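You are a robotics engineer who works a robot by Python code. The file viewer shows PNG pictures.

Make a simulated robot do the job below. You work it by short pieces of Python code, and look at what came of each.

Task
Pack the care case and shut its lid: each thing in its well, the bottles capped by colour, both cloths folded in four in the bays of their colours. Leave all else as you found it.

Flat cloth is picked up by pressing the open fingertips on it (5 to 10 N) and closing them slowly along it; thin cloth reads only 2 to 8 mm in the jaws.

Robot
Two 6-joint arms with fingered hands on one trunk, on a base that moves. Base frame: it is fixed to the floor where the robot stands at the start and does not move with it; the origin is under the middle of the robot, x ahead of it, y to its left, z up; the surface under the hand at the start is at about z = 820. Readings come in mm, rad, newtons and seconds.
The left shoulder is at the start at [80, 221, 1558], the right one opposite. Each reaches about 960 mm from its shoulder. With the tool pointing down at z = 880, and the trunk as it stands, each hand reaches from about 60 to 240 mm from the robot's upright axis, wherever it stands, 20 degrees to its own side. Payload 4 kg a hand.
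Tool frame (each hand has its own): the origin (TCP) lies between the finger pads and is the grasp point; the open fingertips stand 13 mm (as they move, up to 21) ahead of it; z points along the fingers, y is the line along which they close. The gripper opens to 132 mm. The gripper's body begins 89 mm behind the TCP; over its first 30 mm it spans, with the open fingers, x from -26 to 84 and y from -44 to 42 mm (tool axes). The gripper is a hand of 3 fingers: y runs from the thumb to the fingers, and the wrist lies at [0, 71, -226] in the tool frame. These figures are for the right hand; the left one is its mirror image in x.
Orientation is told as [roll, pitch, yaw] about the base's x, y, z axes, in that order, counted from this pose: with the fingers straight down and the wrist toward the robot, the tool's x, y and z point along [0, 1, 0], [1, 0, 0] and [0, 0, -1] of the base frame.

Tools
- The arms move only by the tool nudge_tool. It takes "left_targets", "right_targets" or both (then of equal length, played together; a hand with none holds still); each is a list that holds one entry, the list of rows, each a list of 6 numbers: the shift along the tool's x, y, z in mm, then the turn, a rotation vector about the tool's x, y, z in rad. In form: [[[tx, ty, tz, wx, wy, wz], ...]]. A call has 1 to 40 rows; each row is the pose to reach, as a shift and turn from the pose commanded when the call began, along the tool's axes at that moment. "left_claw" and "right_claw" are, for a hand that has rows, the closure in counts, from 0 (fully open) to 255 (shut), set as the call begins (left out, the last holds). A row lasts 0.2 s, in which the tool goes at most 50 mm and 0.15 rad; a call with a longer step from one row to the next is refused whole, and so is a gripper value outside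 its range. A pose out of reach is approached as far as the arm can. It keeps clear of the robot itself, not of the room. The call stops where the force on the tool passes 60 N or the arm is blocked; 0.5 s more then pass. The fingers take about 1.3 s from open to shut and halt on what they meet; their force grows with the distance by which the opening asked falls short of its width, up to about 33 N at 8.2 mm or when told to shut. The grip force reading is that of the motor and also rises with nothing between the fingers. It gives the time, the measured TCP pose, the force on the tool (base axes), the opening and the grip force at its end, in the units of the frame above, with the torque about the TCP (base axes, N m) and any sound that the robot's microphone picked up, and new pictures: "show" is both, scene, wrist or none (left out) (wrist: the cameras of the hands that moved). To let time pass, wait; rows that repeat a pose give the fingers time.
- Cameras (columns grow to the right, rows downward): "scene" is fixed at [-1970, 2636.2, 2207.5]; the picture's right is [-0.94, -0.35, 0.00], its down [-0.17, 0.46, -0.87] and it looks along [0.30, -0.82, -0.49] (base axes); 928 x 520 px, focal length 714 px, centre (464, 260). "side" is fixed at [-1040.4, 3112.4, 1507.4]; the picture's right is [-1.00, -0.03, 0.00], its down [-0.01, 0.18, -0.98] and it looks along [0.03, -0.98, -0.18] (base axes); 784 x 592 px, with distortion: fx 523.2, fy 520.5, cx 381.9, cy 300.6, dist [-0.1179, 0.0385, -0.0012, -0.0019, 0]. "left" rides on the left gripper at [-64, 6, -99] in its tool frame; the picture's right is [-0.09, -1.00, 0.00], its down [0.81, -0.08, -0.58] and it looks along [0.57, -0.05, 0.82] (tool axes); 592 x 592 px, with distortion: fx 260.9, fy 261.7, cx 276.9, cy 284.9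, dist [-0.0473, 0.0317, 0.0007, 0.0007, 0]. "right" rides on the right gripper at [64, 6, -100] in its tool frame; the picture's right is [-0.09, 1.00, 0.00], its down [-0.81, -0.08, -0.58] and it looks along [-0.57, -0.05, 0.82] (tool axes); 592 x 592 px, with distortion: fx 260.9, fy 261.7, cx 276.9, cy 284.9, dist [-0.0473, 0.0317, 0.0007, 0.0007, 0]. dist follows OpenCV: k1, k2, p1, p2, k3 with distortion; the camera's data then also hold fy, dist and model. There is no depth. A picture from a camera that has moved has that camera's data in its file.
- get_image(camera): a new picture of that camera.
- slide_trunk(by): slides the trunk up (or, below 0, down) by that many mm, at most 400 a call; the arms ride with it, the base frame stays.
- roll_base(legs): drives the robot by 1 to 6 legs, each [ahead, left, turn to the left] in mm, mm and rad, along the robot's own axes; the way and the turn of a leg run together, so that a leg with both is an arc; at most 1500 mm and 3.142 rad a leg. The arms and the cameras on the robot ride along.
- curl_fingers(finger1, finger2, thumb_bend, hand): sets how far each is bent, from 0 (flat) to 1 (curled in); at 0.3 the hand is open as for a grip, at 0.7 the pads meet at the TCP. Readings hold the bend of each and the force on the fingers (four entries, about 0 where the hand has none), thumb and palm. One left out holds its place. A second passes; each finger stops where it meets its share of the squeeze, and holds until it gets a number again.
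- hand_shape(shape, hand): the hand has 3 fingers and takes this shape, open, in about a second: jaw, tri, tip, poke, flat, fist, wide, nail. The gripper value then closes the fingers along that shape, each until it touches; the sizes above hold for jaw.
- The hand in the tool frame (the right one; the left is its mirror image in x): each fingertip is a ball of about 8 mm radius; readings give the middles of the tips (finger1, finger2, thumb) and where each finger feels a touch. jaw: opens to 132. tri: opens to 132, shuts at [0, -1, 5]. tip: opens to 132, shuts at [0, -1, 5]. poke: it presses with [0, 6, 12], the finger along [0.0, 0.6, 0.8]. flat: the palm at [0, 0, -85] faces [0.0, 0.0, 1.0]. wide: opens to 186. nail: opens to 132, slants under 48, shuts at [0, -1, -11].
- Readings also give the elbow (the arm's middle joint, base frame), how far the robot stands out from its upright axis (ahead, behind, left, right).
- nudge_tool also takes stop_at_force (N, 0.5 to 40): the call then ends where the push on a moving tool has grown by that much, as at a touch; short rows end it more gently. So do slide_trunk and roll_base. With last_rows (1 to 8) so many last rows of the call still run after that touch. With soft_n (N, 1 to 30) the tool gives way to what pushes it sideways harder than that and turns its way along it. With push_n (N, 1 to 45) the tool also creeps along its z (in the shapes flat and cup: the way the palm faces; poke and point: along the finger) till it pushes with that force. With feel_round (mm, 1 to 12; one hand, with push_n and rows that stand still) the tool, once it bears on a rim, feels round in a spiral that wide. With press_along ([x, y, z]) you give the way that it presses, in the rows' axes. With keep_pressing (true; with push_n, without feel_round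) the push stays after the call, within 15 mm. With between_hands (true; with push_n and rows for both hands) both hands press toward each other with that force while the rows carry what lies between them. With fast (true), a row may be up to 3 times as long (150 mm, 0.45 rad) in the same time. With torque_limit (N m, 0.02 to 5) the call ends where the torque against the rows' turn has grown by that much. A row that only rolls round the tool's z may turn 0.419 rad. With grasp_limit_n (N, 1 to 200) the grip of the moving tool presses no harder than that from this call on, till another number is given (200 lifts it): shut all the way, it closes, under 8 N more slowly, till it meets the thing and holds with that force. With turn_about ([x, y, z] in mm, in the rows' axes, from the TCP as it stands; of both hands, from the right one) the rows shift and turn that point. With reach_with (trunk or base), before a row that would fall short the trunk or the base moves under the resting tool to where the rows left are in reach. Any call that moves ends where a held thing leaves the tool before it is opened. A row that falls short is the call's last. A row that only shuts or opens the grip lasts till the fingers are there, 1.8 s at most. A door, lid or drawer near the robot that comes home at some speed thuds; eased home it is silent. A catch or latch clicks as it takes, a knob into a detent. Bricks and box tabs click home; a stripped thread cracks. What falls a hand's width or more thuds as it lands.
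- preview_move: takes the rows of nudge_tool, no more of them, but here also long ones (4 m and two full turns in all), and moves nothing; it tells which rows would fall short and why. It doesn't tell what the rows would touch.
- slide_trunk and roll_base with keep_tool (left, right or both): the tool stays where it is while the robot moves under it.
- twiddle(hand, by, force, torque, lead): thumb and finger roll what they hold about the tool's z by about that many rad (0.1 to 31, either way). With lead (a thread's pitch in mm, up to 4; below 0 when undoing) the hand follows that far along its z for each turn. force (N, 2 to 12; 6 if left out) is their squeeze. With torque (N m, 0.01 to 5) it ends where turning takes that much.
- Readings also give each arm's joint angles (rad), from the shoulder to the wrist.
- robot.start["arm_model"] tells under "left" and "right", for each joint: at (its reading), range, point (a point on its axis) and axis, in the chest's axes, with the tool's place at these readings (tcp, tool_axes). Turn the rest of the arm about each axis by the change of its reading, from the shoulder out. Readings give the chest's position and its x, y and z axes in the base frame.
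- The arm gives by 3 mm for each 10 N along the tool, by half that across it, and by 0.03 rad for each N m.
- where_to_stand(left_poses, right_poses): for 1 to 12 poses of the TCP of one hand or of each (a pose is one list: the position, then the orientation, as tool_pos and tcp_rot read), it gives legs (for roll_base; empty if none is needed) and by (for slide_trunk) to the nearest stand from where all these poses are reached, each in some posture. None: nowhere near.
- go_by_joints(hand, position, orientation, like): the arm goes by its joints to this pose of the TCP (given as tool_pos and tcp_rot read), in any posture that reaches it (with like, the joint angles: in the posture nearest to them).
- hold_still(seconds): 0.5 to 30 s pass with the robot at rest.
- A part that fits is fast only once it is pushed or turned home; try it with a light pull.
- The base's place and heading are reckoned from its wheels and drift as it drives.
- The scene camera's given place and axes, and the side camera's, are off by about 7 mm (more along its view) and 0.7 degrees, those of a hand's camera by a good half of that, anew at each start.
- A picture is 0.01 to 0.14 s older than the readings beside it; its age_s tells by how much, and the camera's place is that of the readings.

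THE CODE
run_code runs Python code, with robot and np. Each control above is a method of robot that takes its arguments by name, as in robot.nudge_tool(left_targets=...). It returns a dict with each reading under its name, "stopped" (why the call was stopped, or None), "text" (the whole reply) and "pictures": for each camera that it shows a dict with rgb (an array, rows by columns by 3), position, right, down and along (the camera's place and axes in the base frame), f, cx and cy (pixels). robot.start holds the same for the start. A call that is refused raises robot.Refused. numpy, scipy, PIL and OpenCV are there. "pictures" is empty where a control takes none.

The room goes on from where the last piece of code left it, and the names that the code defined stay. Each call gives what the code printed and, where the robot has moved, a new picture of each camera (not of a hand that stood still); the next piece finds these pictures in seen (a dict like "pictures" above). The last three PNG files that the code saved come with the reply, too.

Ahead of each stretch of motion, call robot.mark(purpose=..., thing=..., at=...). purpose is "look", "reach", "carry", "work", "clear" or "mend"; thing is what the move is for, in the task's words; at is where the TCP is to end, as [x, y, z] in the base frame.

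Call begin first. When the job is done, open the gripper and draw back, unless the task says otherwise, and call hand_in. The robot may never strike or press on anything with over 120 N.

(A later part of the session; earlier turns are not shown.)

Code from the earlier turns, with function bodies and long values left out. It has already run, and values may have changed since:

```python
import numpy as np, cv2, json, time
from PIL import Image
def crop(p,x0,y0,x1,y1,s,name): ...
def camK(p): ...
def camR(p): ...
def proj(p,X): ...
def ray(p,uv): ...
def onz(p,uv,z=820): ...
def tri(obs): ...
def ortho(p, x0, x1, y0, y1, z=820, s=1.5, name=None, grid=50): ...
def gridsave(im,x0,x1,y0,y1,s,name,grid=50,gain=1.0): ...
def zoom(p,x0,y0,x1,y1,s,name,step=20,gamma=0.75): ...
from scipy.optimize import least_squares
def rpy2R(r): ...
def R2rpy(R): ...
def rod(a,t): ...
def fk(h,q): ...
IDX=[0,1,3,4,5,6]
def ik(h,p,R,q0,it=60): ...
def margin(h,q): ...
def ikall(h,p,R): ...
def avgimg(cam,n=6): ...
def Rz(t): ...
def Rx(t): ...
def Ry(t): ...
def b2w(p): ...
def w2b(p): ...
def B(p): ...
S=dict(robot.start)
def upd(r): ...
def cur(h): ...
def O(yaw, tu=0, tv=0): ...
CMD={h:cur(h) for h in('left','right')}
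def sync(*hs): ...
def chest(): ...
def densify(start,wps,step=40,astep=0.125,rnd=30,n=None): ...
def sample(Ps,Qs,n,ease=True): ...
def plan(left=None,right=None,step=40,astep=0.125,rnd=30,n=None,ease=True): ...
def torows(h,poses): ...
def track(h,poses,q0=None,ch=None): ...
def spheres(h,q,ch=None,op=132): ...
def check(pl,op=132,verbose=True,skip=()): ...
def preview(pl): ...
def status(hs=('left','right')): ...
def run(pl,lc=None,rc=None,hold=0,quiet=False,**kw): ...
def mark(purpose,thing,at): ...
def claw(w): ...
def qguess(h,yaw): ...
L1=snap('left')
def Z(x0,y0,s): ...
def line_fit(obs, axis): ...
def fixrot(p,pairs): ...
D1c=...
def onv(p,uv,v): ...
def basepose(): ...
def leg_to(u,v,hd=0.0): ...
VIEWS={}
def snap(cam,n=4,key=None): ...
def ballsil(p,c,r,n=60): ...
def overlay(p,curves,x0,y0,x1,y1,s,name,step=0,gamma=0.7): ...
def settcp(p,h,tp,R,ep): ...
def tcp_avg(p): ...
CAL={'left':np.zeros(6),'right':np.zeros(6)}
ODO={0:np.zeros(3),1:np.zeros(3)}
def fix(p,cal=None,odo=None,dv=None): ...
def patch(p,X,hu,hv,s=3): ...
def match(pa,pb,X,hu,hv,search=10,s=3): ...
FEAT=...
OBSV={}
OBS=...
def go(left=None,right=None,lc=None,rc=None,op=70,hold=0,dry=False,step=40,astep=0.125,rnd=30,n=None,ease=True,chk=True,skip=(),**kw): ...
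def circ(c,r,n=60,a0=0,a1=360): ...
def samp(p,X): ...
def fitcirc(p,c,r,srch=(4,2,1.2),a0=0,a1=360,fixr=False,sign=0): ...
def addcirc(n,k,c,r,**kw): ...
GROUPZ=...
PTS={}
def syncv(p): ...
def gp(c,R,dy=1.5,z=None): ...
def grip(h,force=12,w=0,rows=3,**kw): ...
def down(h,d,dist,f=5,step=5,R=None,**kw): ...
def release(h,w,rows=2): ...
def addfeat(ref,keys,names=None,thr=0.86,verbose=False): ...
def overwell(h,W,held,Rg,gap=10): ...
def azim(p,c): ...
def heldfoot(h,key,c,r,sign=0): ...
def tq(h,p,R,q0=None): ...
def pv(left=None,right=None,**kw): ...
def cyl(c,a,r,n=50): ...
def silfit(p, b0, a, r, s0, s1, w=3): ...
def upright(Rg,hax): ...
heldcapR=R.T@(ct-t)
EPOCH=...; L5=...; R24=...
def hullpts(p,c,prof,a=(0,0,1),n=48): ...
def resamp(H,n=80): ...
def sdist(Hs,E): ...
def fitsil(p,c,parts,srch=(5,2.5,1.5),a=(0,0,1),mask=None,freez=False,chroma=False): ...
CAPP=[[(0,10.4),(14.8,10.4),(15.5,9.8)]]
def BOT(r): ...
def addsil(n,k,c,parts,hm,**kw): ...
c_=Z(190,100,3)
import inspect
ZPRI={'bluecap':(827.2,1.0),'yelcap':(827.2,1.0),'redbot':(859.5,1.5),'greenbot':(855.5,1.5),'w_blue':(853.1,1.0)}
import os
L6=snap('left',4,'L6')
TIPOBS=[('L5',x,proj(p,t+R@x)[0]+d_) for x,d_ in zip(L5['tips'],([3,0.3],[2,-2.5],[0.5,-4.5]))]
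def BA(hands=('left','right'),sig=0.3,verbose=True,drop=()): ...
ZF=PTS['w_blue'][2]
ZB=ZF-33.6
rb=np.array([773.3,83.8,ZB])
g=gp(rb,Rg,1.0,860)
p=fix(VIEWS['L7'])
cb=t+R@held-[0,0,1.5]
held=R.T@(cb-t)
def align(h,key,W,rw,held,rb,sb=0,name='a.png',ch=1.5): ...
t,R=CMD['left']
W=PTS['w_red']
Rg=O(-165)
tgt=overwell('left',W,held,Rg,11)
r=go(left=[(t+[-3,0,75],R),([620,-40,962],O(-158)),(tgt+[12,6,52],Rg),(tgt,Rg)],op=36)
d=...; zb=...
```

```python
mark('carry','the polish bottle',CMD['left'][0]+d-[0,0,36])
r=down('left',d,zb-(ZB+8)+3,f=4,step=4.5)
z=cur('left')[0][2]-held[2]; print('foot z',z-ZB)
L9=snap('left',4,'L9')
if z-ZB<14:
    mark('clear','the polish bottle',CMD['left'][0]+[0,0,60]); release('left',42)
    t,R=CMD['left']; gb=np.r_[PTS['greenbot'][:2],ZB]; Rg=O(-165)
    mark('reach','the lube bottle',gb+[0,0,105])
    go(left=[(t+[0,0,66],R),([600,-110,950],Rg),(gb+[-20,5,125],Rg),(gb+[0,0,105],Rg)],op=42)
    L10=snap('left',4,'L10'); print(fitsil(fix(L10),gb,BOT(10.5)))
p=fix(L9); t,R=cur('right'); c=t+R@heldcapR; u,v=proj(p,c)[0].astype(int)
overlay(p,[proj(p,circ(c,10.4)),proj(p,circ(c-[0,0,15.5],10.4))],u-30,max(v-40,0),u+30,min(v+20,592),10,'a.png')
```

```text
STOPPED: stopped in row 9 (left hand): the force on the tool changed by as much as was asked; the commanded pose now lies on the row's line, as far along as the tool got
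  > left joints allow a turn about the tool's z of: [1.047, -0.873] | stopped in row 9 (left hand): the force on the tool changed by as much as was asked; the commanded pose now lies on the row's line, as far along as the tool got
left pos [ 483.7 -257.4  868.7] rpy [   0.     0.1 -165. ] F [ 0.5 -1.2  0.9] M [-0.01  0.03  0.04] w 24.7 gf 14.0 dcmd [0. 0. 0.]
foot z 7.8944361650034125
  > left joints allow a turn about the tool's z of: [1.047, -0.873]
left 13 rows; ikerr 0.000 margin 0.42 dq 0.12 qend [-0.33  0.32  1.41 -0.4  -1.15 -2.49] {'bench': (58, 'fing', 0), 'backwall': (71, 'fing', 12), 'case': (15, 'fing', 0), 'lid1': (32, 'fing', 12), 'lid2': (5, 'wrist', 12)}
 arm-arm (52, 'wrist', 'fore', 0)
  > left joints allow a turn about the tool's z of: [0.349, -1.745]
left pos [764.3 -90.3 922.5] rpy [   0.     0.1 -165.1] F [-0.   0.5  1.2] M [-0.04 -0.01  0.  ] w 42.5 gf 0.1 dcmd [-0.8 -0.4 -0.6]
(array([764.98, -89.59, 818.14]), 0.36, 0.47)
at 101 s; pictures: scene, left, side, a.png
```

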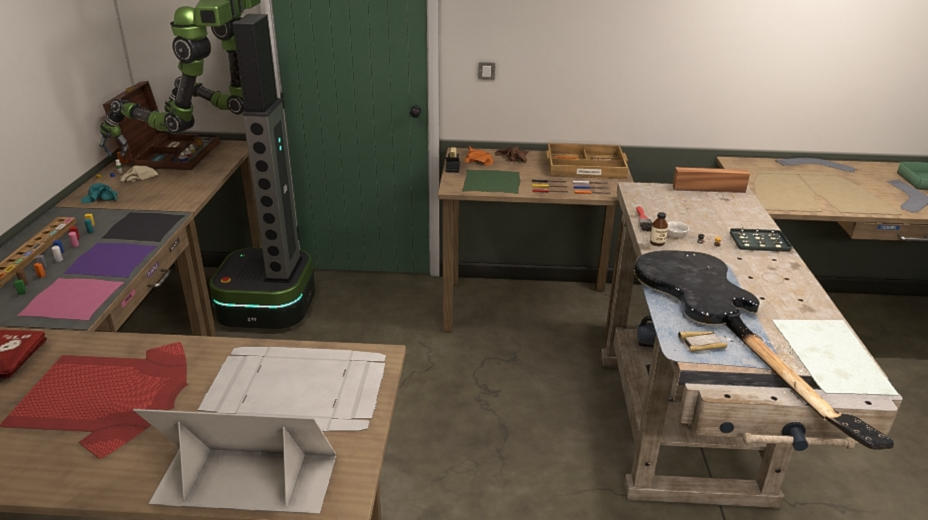

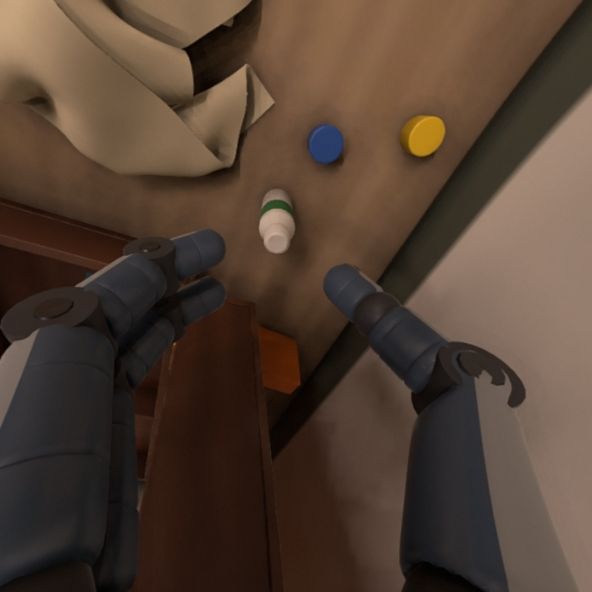

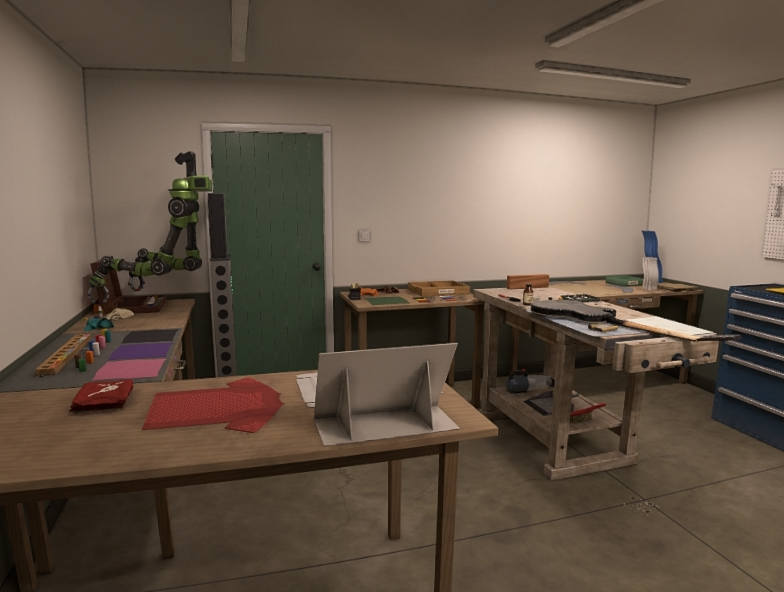

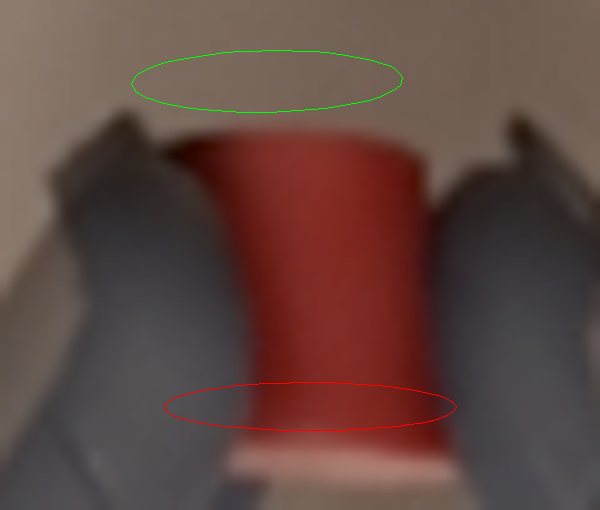

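```python
def check(pl,op=132,verbose=True,skip=()):
    global MINCLR
    res={}; MINCLR=1e9
    for h,poses in pl.items():
        tr=track(h,poses); worst={}
        for i,(q,e) in enumerate(tr):
            for nm,c,r in spheres(h,q,op=op):
                for on,(lo,hi) in OBS.items():
                    if on in skip: continue
                    d=np.linalg.norm(np.maximum(np.maximum(np.array(lo)-c,c-np.array(hi)),0))-r
                    if on not in worst or d<worst[on][0]: worst[on]=(round(d),nm,i)
                    if nm!='fing' or on not in('bench','case'): MINCLR=min(MINCLR,d)
        qs=np.array([q for q,e in tr]); dq=np.abs(np.diff(np.vstack([S[h+'_joint angles'],qs]),axis=0)).max(); res[h]=tr
        if verbose: print(h,len(tr),'rows; ikerr %.3f'%max(e for q,e in tr),'margin %.2f'%min(margin(h,q) for q in qs),'dq %.2f'%dq,'qend',qs[-1][IDX],{k:v for k,v in worst.items() if v[0]<45})
    n=len(next(iter(pl.values()))); best=(1e9,)
    for i in range(n):
        A=[spheres(h,res[h][i][0] if h in res else np.array(S[h+'_joint angles']),op=op) for h in('left','right')]
        Ca=np.array([c for _,c,_ in A[0]]);Cb=np.array([c for _,c,_ in A[1]]);ra=np.array([r for *_,r in A[0]]);rb=np.array([r for *_,r in A[1]])
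        Dm=np.linalg.norm(Ca[:,None]-Cb[None],axis=2)-ra[:,None]-rb[None]; a,b=np.unravel_index(Dm.argmin(),Dm.shape)
        if Dm.min()<best[0]: best=(round(Dm.min()),A[0][a][0],A[1][b][0],i)
    if verbose and best[0]<80: print(' arm-arm',best)
    MINCLR=min(MINCLR,best[0]); return res
def go(left=None,right=None,lc=None,rc=None,op=70,hold=0,dry=False,step=40,astep=0.125,rnd=30,n=None,ease=True,chk=True,skip=(),clr=8,**kw):
    pl=plan(left=left,right=right,step=step,astep=astep,rnd=rnd,n=n,ease=ease)
    if chk:
        res=check(pl,op=op,skip=skip)
        if max(e for tr in res.values() for q,e in tr)>0.01: print('NOT RUN: ik'); return None
        if MINCLR<clr: print('NOT RUN: clearance',MINCLR); return None
        if len(next(iter(pl.values())))<=40:
            r=robot.preview_move(**{h+'_targets':[torows(h,p)] for h,p in pl.items()})
            if 'short' in r['text']: print('NOT RUN:',r['text'].split('fingertips')[0]); return None
    if dry: return pl
    return run(pl,lc=lc,rc=rc,hold=hold,**kw)
def run(pl,lc=None,rc=None,hold=0,quiet=False,**kw):
    pl={h:list(p)+[p[-1]]*hold for h,p in pl.items()}
    n=len(next(iter(pl.values()))); i=0
    while i<n:
        j=min(n,i+40)
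        a={h+'_targets':[torows(h,p[i:j])] for h,p in pl.items()}
        if lc is not None and i==0: a['left_claw']=int(lc)
        if rc is not None and i==0: a['right_claw']=int(rc)
        r=upd(robot.nudge_tool(**a,**kw))
        for h in pl: CMD[h]=pl[h][j-1]
        if r['stopped']:
            print('STOPPED:',r['stopped'].split('; the commanded')[0]); sync(*pl); break
        i=j
    extra=[l for l in r['text'].split('\n') if l!=r['stopped'] and not any(l.startswith(k) for k in('left_','right_','clock','trunk travel','robot x','stands out','chest','left joints','right joints'))]
    if extra: print('  >',' | '.join(extra))
    if not quiet: status(list(pl))
    return r
OBS['lid1']=([715,-560,860],[785,-154,1000]); OBS['lid2']=([738,-560,1000],[812,-154,1080]); OBS['lid3']=([752,-560,1080],[815,-154,1152])
OBS['lid2']=([738,-560,1000],[800,-154,1080])
syncv(R24); capax=np.array([0,0.05,-1.]); capax/=np.linalg.norm(capax); capbot=heldcapR-capax*15.5
ZN=ZB+8+68
W=np.r_[PTS['w_red'][:2],ZN]; Rg=upright(O(-140),capax); tgt=W+[0,0,22]-Rg@capbot
mark('carry','the red cap',tgt)
r=go(right=[([560,-350,945],O(-142)),(tgt+[8,-8,8],Rg),(tgt,Rg)],op=20)
R25=snap('right',4,'R25'); p=fix(R25); t,R=p['tcpc']; c=t+R@heldcapR
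cb,e,inf=fitsil(p,np.r_[W[:2],ZB+8],BOT(16)[:1],srch=(3,1.5),mask=lambda P:P[:,1]<235); print(cb,e,inf)
overlay(p,[proj(p,circ(c,10.4)),proj(p,circ(t+R@capbot,10.4)),proj(p,circ(W,5.7)),proj(p,circ(W-[0,0,12.5],7.2)),proj(p,circ(W-[0,0,20],16))],220,175,340,315,7,'a.png')
```

```text
right 8 rows; ikerr 0.000 margin 0.15 dq 0.13 qend [-0.42 -0.39  2.2   0.18 -1.19  2.85] {}
right pos [ 485.1 -257.5  932.1] rpy [   0.2   -2.7 -140.3] F [0.1 0.1 1. ] M [-0.03  0.02  0.02] w 13.0 gf 15.2 dcmd [ 0.2 -1.2 -0.3]
[ 480.62 -254.18  826.14] 0.42 -0.81
at 103 s; pictures: scene, right, side, a.png
```

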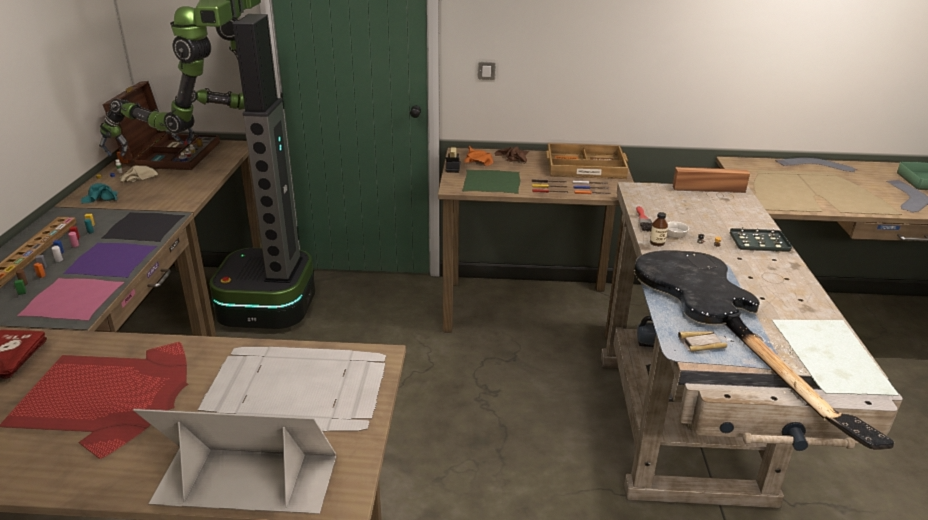

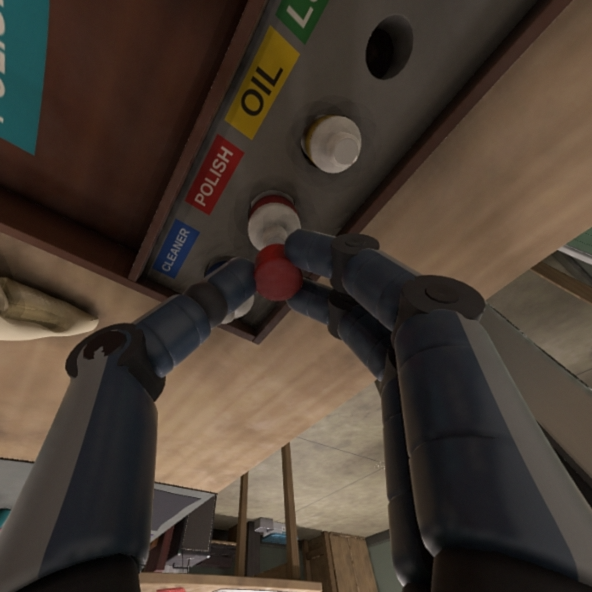

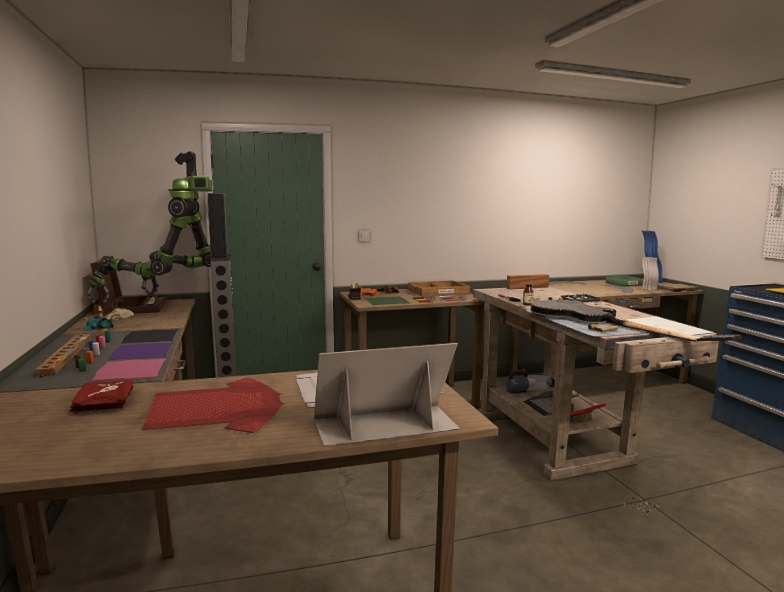

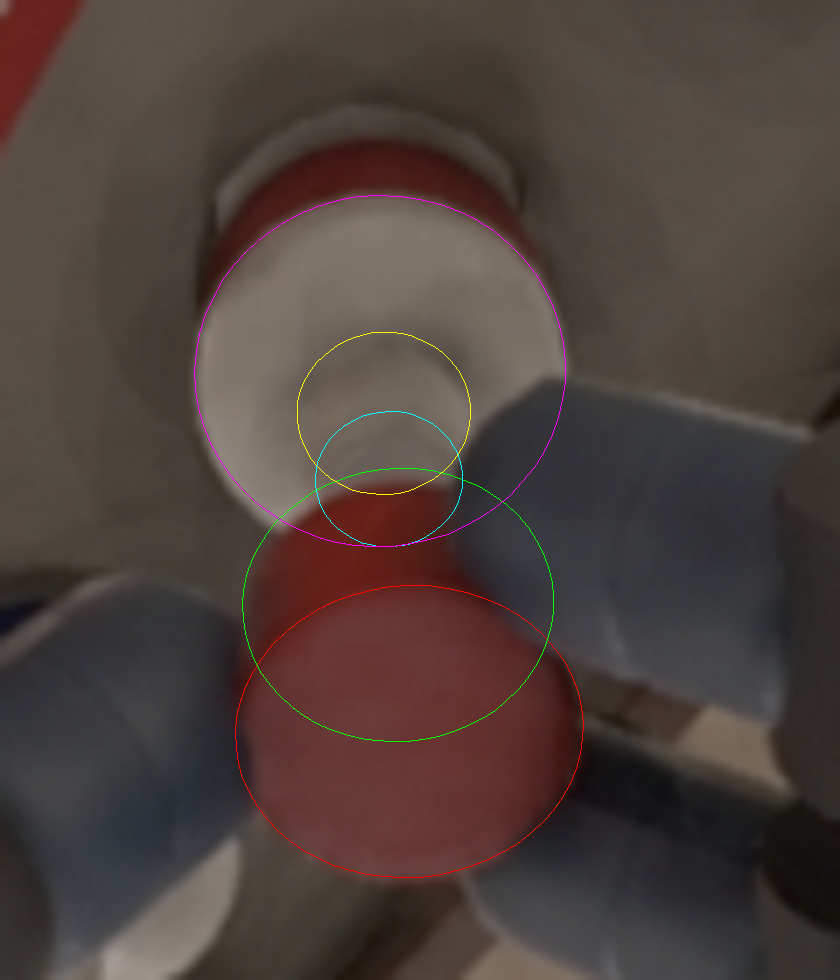

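```python
az=azim(p,W)
sh,_,e=fitcirc(p,W-[0,0,20],16,a0=az-130,a1=az-60,srch=(1.5,0.8),fixr=True); 
print('cap bottom',t+R@capbot,'neck',W)
cbm=t+R@capbot-R[:,0]*0.5; d=np.r_[(W-R[:,0]*0.4-cbm)[:2],0]; print(d)
syncv(R25)
mark('work','the red cap',CMD['right'][0]+d-[0,0,34])
r=down('right',d,38,f=3,step=2.5)
t,R=cur('right'); print('cap bottom rel neck top',(t+R@capbot)[2]-ZN)
```

```text
cap bottom [ 483.74 -257.6   916.36] neck [ 483.07 -256.91  894.14]
[-0.61  0.62  0.  ]
STOPPED: stopped in row 16 (right hand): the force on the tool changed by as much as was asked
right pos [ 485.2 -256.2  898.5] rpy [   0.1   -2.7 -140.3] F [0.  0.1 1.2] M [-0.   -0.01  0.01] w 13.4 gf 14.5 dcmd [0. 0. 0.]
cap bottom rel neck top -11.883382486739379
at 107 s; pictures: scene, right, side
```

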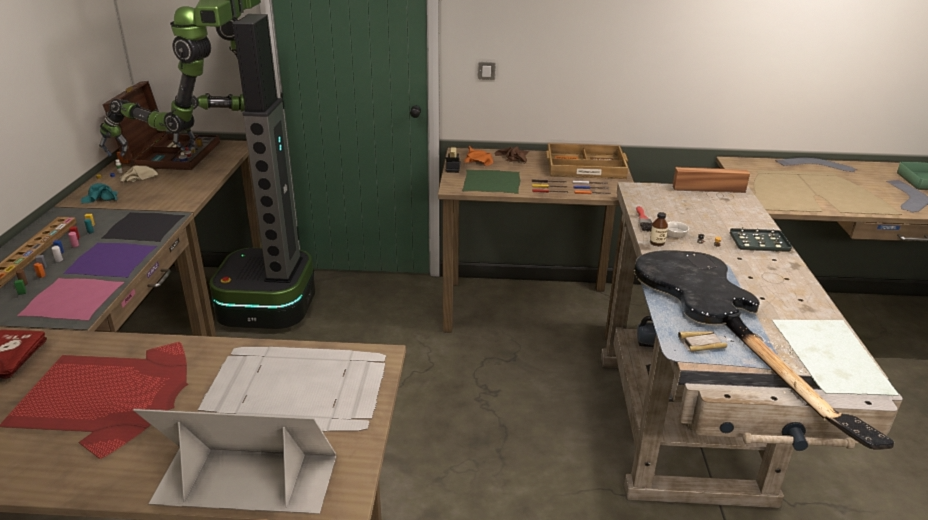

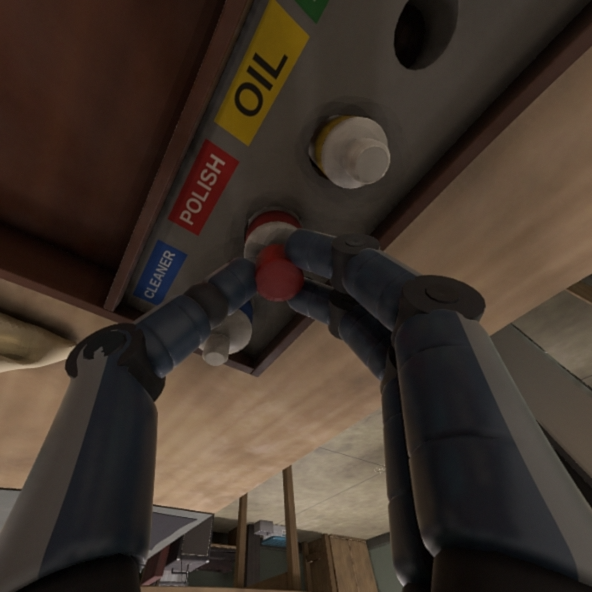

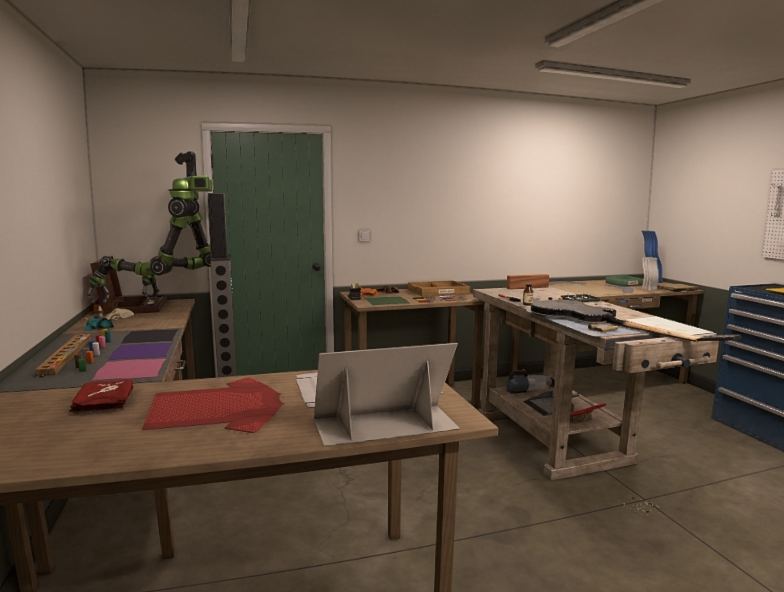

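```python
R26=snap('right',4,'R26')
t,R=CMD['right']; z0=t[2]
pa=[float(x) for x in R.T@np.array([0,0,-1.])]
r=run({'right':[(t,R)]*7},push_n=20,press_along=pa,grasp_limit_n=22)
print(r['text'][-600:]); print('dz',cur('right')[0][2]-z0); sync('right')
R27=snap('right',4,'R27')
ims=[np.array(zoom(VIEWS[k],225,195,335,315,5,'t.png',step=10,gamma=0.6)) for k in('R26','R27')]; Image.fromarray(np.hstack(ims)).save('a.png'); os.remove('t.png')
```

```text
> heard: snap
right pos [ 485.8 -254.7  892.7] rpy [   0.1   -2.3 -140.2] F [-1.6  0.7 18.3] M [-0.04  0.08  0.  ] w 14.2 gf 21.6 dcmd [ 0.6  1.6 -5.8]
.1, 23.9, 0.1]
right_fingertips: [[11.6, 13.2, 5.1], [-12.1, 13.6, 3.9], [0.0, -12.7, 2.4]]
right_touch: [[6.7, 10.7, 4.3], [-7.9, 8.8, 4.5], [-0.2, -7.5, 2.6]]
right_joint angles: [-0.426, -0.41, 0.0, 2.1, 0.185, -1.058, 2.834]
right_elbow: [247.8, -383.3, 1118.4]
right joints allow a turn about the tool's z of: [0.0, -1.571]
trunk travel left (down, up): [-731.0, 109.0]
robot x, y, heading: [191.1, -116.8, 0.304]
stands out: [685.0, 290.0, 312.0, 335.0]
chest position: [192.4, -115.0, 1479.2]
chest axes: [[0.955, 0.2965, -0.0005], [-0.2965, 0.955, -0.0001], [0.0005, 0.0002, 1.0]]
heard: snap
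dz -5.7999999999999545
at 109 s; pictures: scene, right, side, a.png
```

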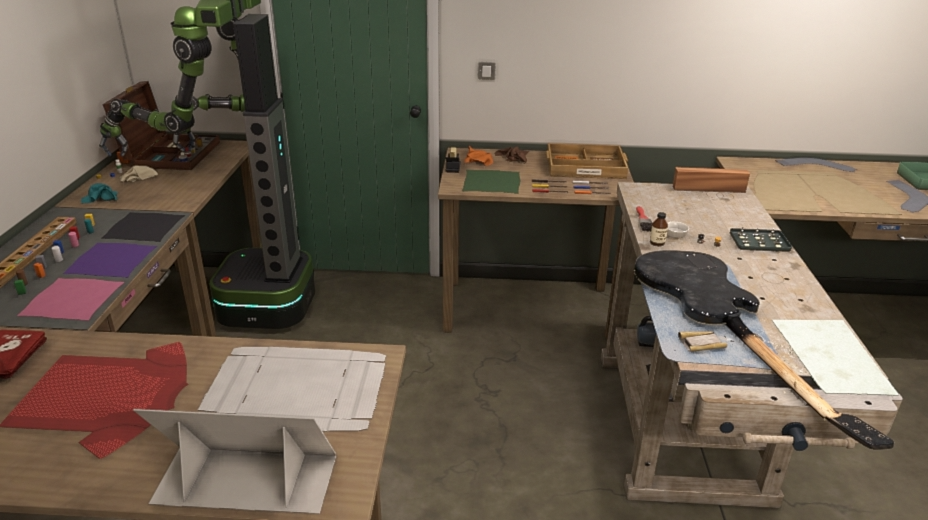

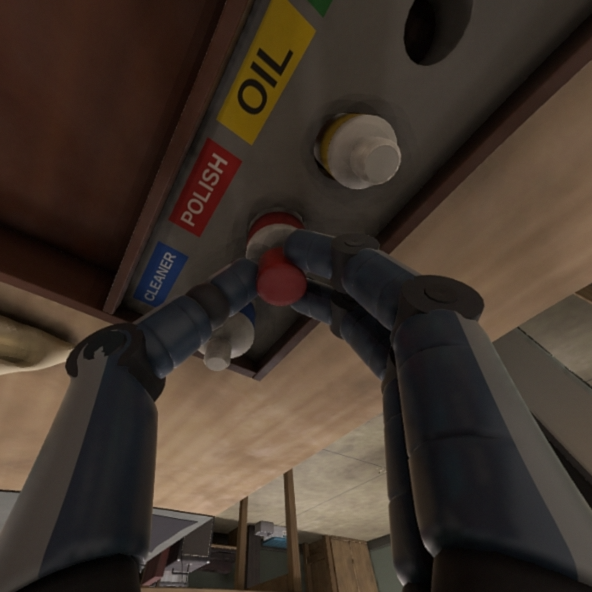

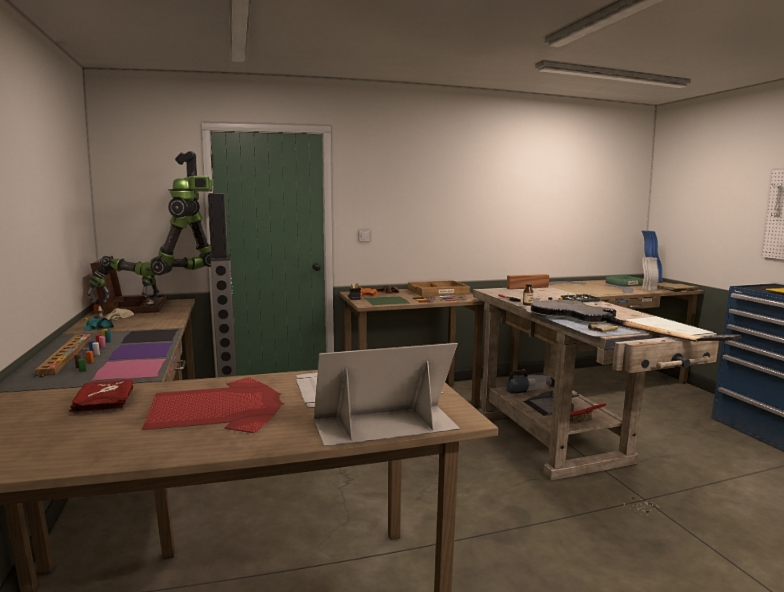

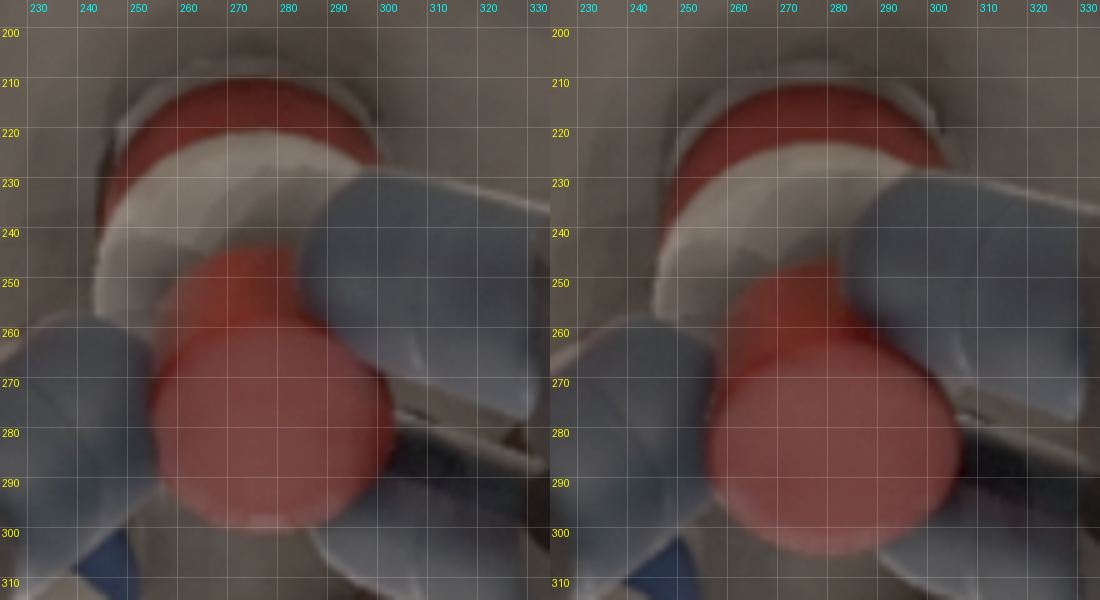

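```python
def pulltest(h,key,up=13):
    t,R=CMD[h]; run({h:[(t+[0,0,up*f],R) for f in(0.4,0.8,1)]}); q=snap(h,4,key); syncv(q); return q
R28=pulltest('right','R28')
ims=[np.array(zoom(VIEWS[k],225,185,335,315,4,'t.png',step=10,gamma=0.6)) for k in('R27','R28')]; Image.fromarray(np.hstack(ims)).save('a.png'); os.remove('t.png')
```

```text
right pos [ 485.  -255.3  899.1] rpy [   0.2   -2.8 -140.1] F [-0.5  0.7 -0.8] M [-0.03 -0.02  0.05] w 13.3 gf 22.0 dcmd [-0.8 -0.7 -6.6]
at 110 s; pictures: scene, right, side, a.png
```

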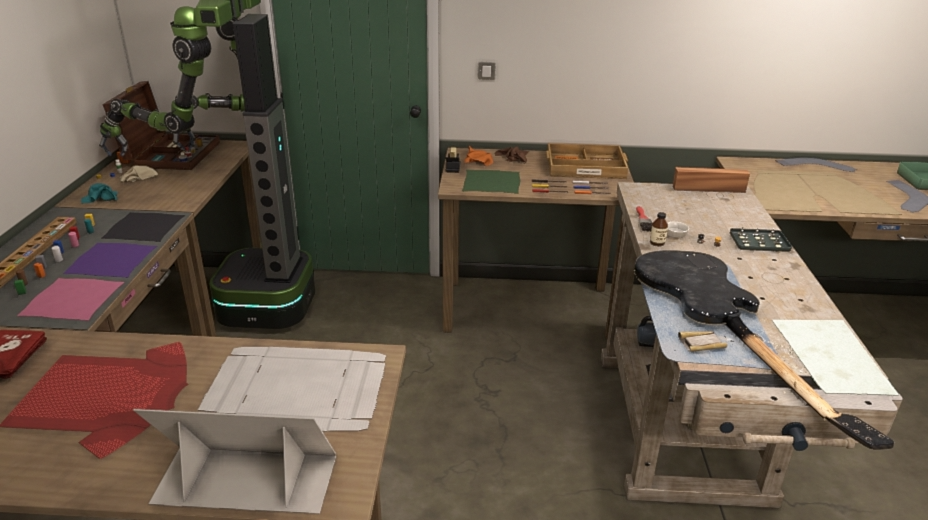

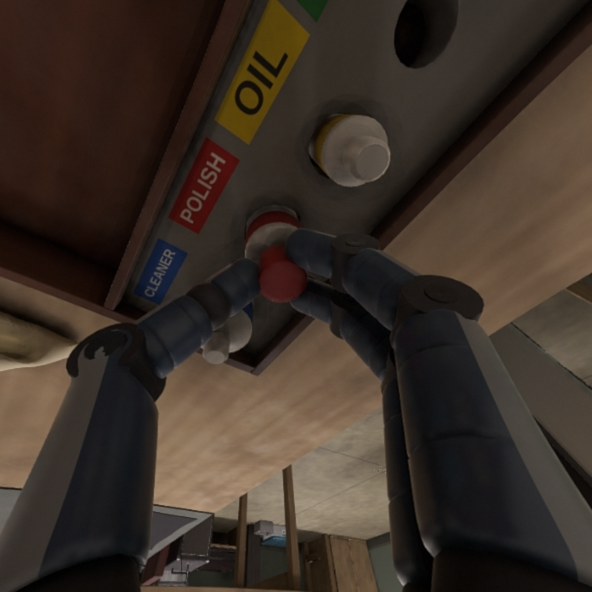

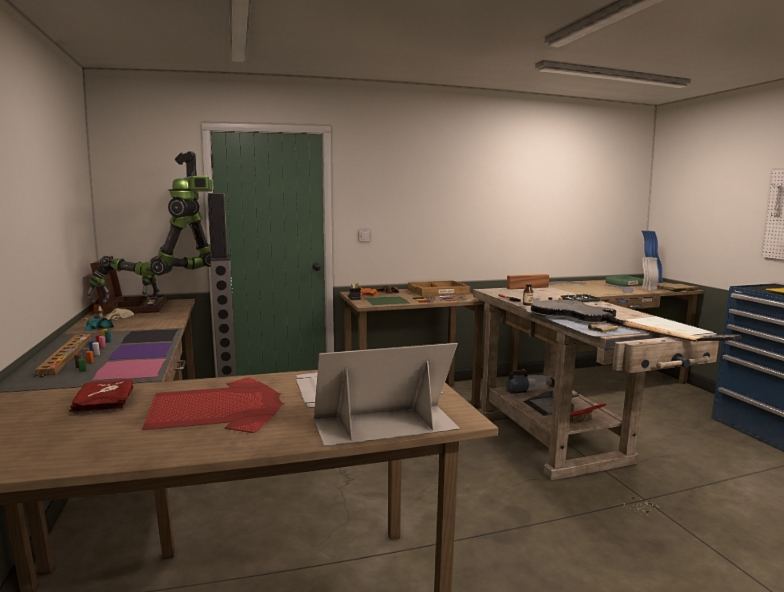

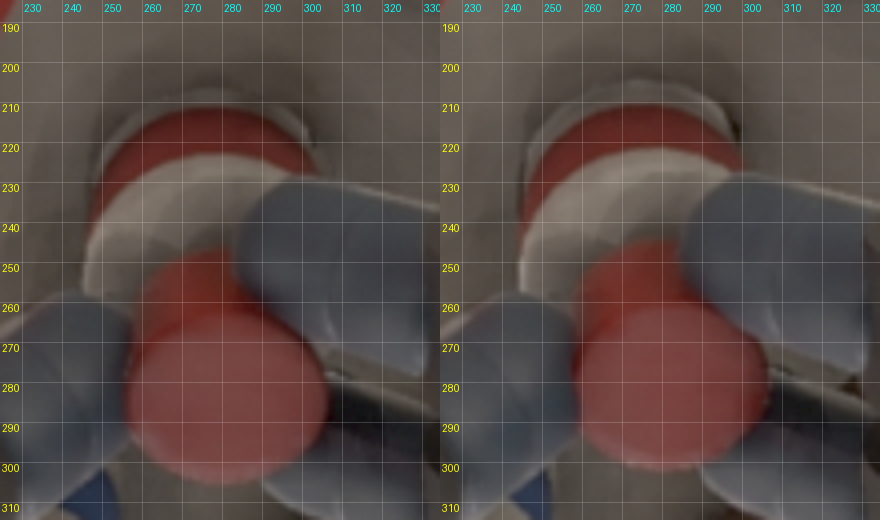

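```python
R29=pulltest('right','R29',7)
ims=[np.array(zoom(VIEWS[k],225,185,335,315,4,'t.png',step=10,gamma=0.6)) for k in('R28','R29')]; Image.fromarray(np.hstack(ims)).save('a.png'); os.remove('t.png')
```

```text
right pos [ 484.7 -255.7  904.5] rpy [   0.2   -2.8 -140.1] F [-0.2 -0.  -0.3] M [0.03 0.01 0.02] w 13.3 gf 21.8 dcmd [-0.   0.  -1.2]
at 111 s; pictures: scene, right, side, a.png
```

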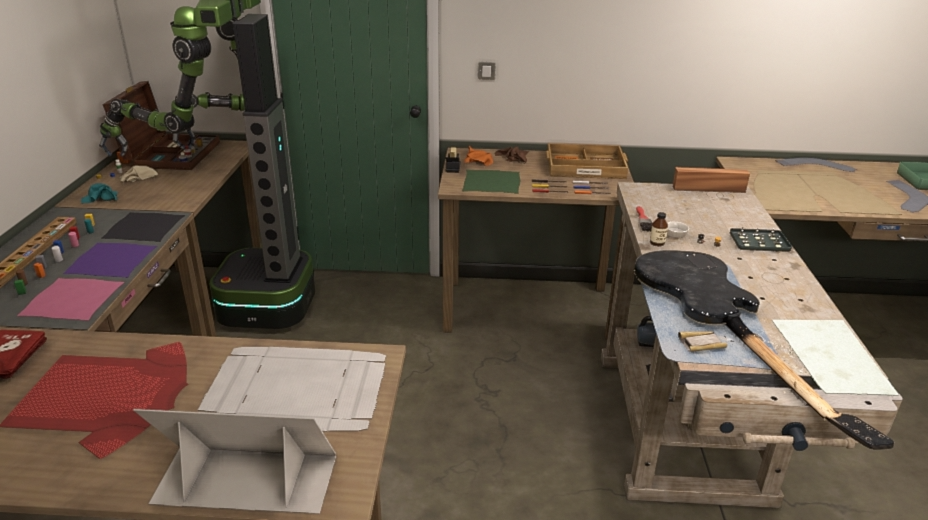

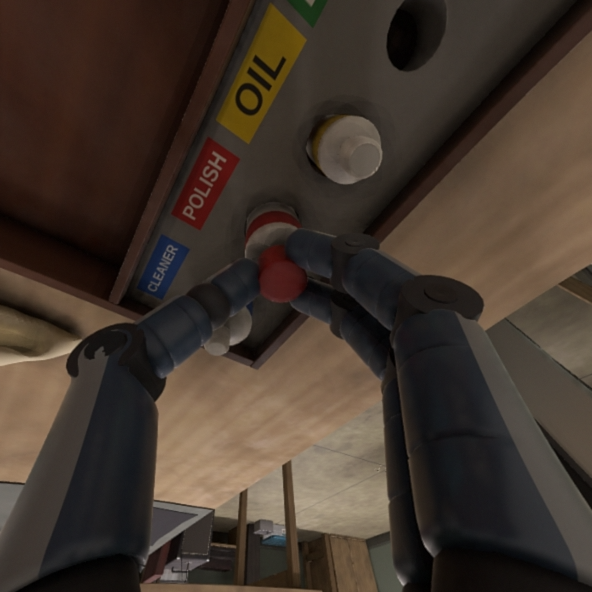

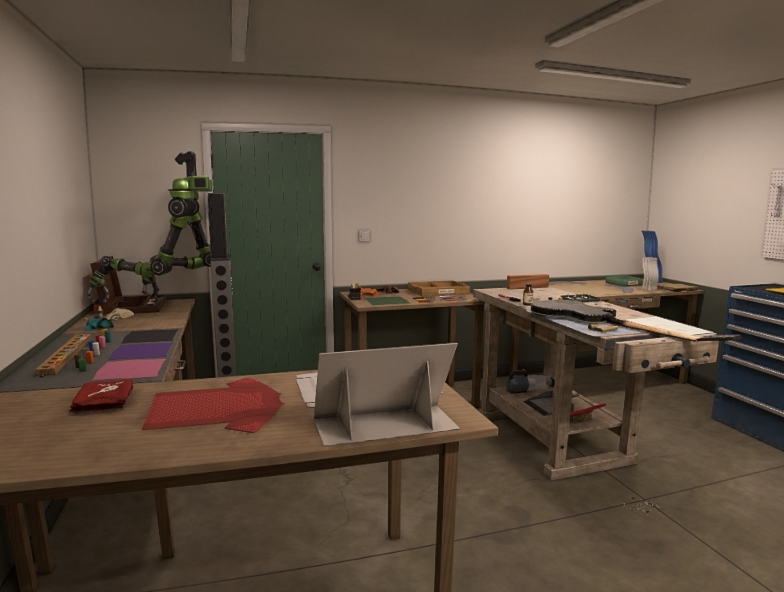

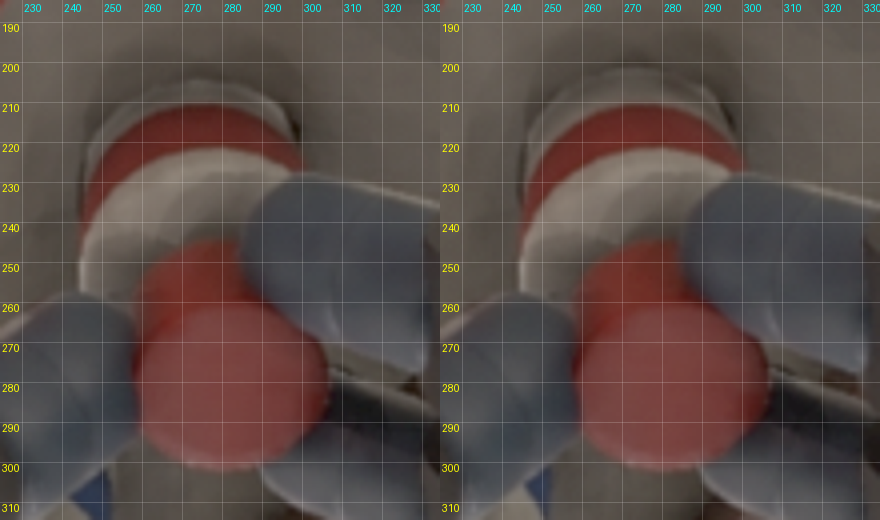

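```python
mark('clear','the red cap',CMD['right'][0]+[0,0,50])
down('right',[0,0,0],10,f=3,step=2.5); release('right',34)
def armarm(qL,qR,op=40):
    A=[spheres('left',qL,op=op),spheres('right',qR,op=op)]
    Ca=np.array([c for _,c,_ in A[0]]);Cb=np.array([c for _,c,_ in A[1]]);ra=np.array([r for *_,r in A[0]]);rb=np.array([r for *_,r in A[1]])
    return (np.linalg.norm(Ca[:,None]-Cb[None],axis=2)-ra[:,None]-rb[None]).min()
def clr(h,q,op=40,names=None):
    return {on:round(min(np.linalg.norm(np.maximum(np.maximum(np.array(lo)-c,c-np.array(hi)),0))-r for _,c,r in spheres(h,q,op=op))) for on,(lo,hi) in OBS.items() if names is None or on in names}
QL={y:[tq('left',[484,-361,z],O(y),[-1.05,0,0,1.77,-0.67,-1.55,-1.89]) for z in(868,955)] for y in(-165,180,165,150)}
print({y:[(q[IDX].round(2).tolist(),round(e,3)) for q,e in v] for y,v in QL.items()})
for pos,yaw in(([600,-450,930],-145),([600,-480,930],-155),([560,-470,935],-140),([640,-475,935],-150),([520,-465,945],-120)):
    q,e=tq('right',pos,O(yaw)); print(pos,yaw,q[IDX],round(e,3),clr('right',q,names=('rightwall','lid1')),{y:round(min(armarm(ql,q) for ql,_ in v)) for y,v in QL.items()})
zoom(L10,235,290,345,470,6,'a.png',step=10,gamma=0.5)
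```

```text
right pos [ 485.1 -255.3  896.6] rpy [   0.1   -2.8 -140.1] F [-0.2  0.5 -0.1] M [0.   0.01 0.  ] w 13.3 gf 22.0 dcmd [0.6 0.9 1.5]
{-165: [([-1.16, 0.25, 1.34, -0.69, -1.49, -1.7], np.float64(0.0)), ([-1.16, 0.26, 1.58, -0.69, -1.68, -1.86], np.float64(0.0))], 180: [([-1.15, 0.2, 1.41, -0.65, -1.33, -1.92], np.float64(0.0)), ([-1.15, 0.21, 1.65, -0.62, -1.53, -2.07], np.float64(0.0))], 165: [([-1.13, 0.15, 1.46, -0.55, -1.18, -2.18], np.float64(0.0)), ([-1.13, 0.17, 1.7, -0.52, -1.4, -2.31], np.float64(0.0))], 150: [([-1.09, 0.12, 1.51, -0.41, -1.05, -2.47], np.float64(0.0)), ([-1.09, 0.14, 1.74, -0.37, -1.28, -2.58], np.float64(0.0))]}
[600, -450, 930] -145 [ 0.31 -0.13  1.96  0.55 -1.4   2.24] 0.0 {'rightwall': 50, 'lid1': 66} {-165: -36, 180: -22, 165: -5, 150: 12}
[600, -480, 930] -155 [ 0.37 -0.12  1.96  0.5  -1.34  2.34] 0.0 {'rightwall': 30, 'lid1': 69} {-165: -27, 180: -13, 165: 4, 150: 22}
[560, -470, 935] -140 [ 0.43 -0.19  2.03  0.62 -1.51  2.09] 0.0 {'rightwall': 25, 'lid1': 100} {-165: -13, 180: -2, 165: 14, 150: 31}
[640, -475, 935] -150 [ 0.33 -0.01  1.86  0.52 -1.37  2.31] 0.0 {'rightwall': 30, 'lid1': 30} {-165: -34, 180: -21, 165: -5, 150: 13}
[520, -465, 945] -120 [ 0.49 -0.22  2.09  0.71 -1.78  1.79] 0.0 {'rightwall': 14, 'lid1': 127} {-165: -7, 180: 9, 165: 20, 150: 20}
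at 113 s; pictures: scene, right, side, a.png
```

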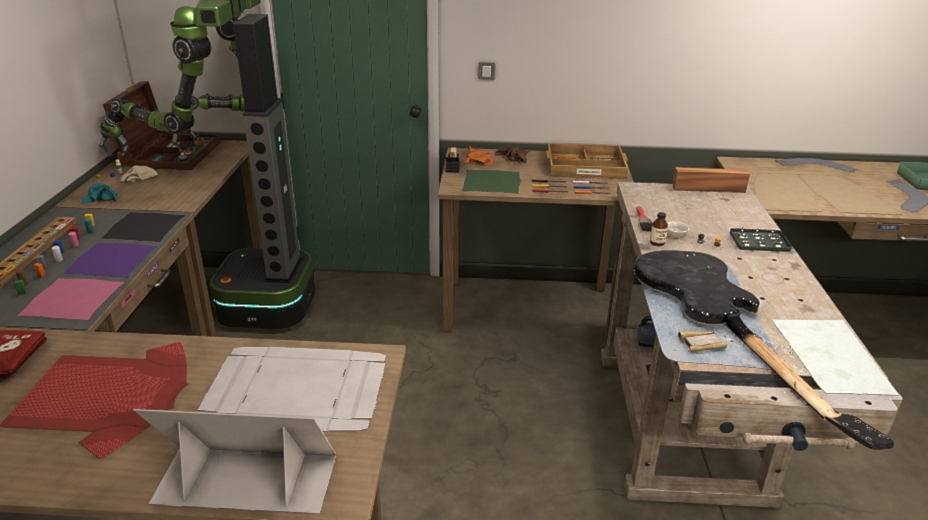

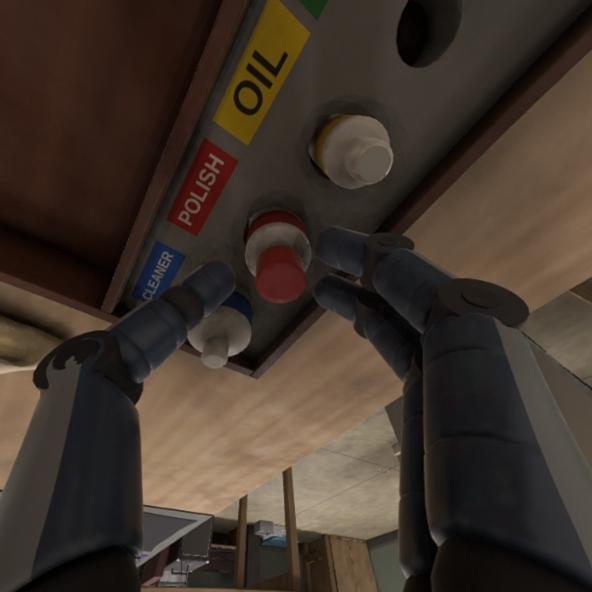

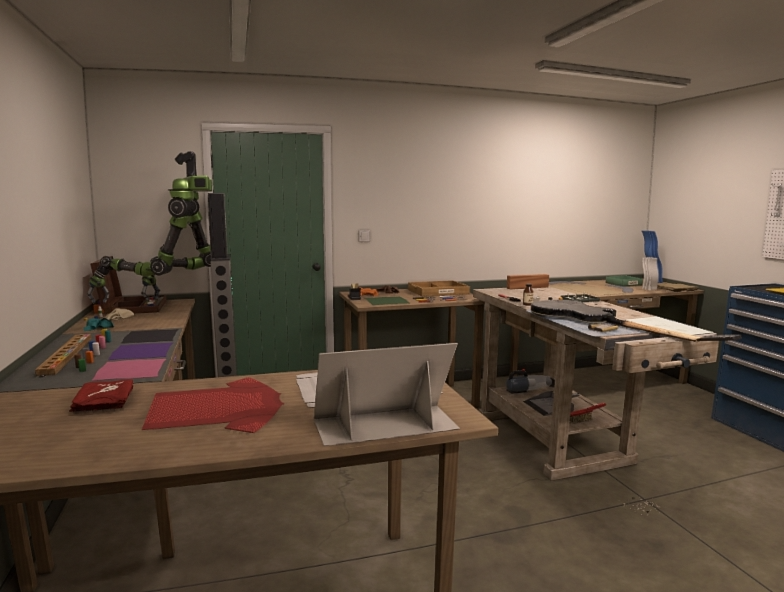

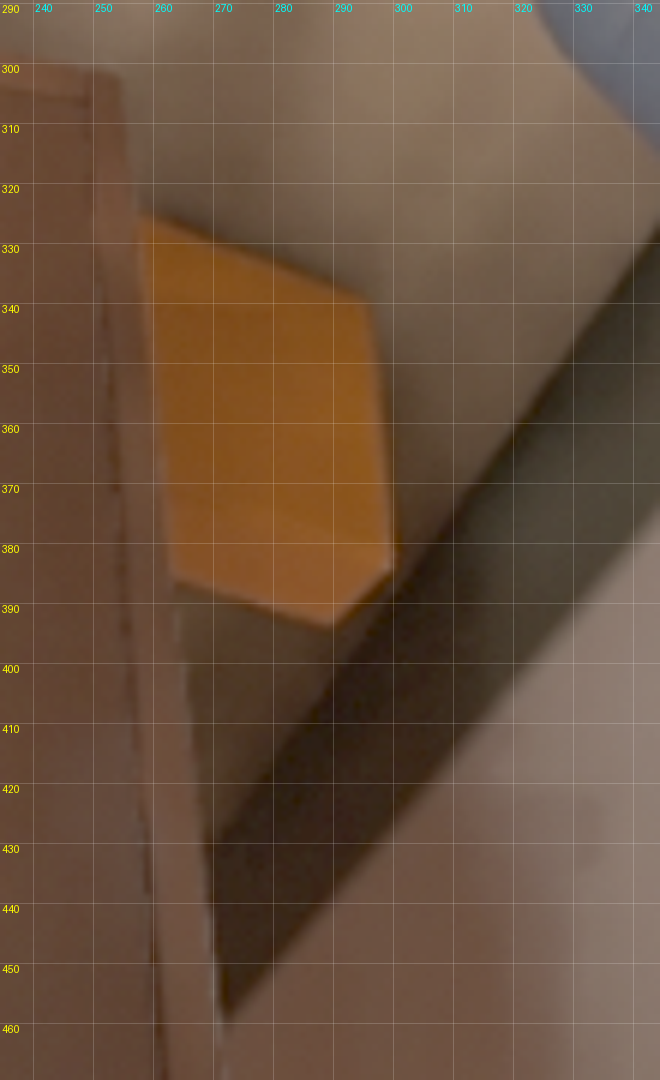

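```python
a=Z(110,300,4.5); b=Z(235,290,6); d_=Z(75,245,11)
p6,p10=fix(L6),fix(L10)
print('wax bottom R',onz(p10,b(366,300),ZB),onz(p6,a(346,498),ZB),'bottom L',onz(p10,b(140,212),ZB))
print('wax top near',*tri([(p10,b(393,567)),(p6,a(298,686))]),'top far',*tri([(p10,b(330,627)),(p6,a(262,705))]))
print('picks top near R',*tri([(p6,a(148,840)),(D1c,d_(247,612))]))
for z in(870,880,890): print(z,onz(p6,a(148,840),z),onz(p6,a(113,842),z))
print('lid back bottom corner',*tri([(p10,b(120,73)),(fix(L1),(257.5,387))]))
print('lid back edge',line_fit([(p10,(282,590)),(fix(L1),(265,590))],1))
print('bench back',onz(p10,b(215,840),ZB),onz(p10,b(655,220),ZB),onz(p6,a(850,178),ZB))
print('paint',line_fit([(p10,b(228,1018)),(p10,b(660,500)),(p6,a(855,345)),(p6,a(113,940)),(fix(L5),(130,440)),(fix(L5),(420,388)),(fix(L1),c_(213,984)),(fix(L1),c_(1140,620)),(fix(VIEWS['L7']),(590,285)),(fix(VIEWS['L7']),(250,497))],1))
```

```text
wax bottom R [ 834.03 -219.97  818.14] [ 835.36 -223.51  818.14] bottom L [ 789.99 -213.28  818.14]
wax top near [ 835.01 -218.29  872.73] [[0.7, 0.5], [-0.4, -0.5]] top far [ 831.73 -235.8   872.89] [[0.5, 0.4], [-0.3, -0.3]]
picks top near R [ 828.35 -307.31  887.94] [[-1.4, 0.4], [-0.2, 0.1]]
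870 [ 843.15 -370.15  870.  ] [ 834.04 -378.76  870.  ]
880 [ 835.46 -333.68  880.  ] [ 827.01 -341.68  880.  ]
890 [ 827.78 -297.21  890.  ] [ 819.98 -304.59  890.  ]
lid back bottom corner [ 770.93 -154.97  857.18] [[-0.4, 0.7], [0.3, -0.3]]
lid back edge (array([ 240.57, 1132.34]), array([-0., -0.]))
bench back [ 874.11 -415.84  818.14] [ 872.68 -185.06  818.14] [873.71 -18.41 818.14]
paint (array([867.49, 867.99]), array([ -1.3,  -0.2,  -0.5,  -1.4,   2. ,   1.1,   3.6,   8.7,  -0.6, -11.6]))
at 113 s; pictures: none, as the robot has not moved
```

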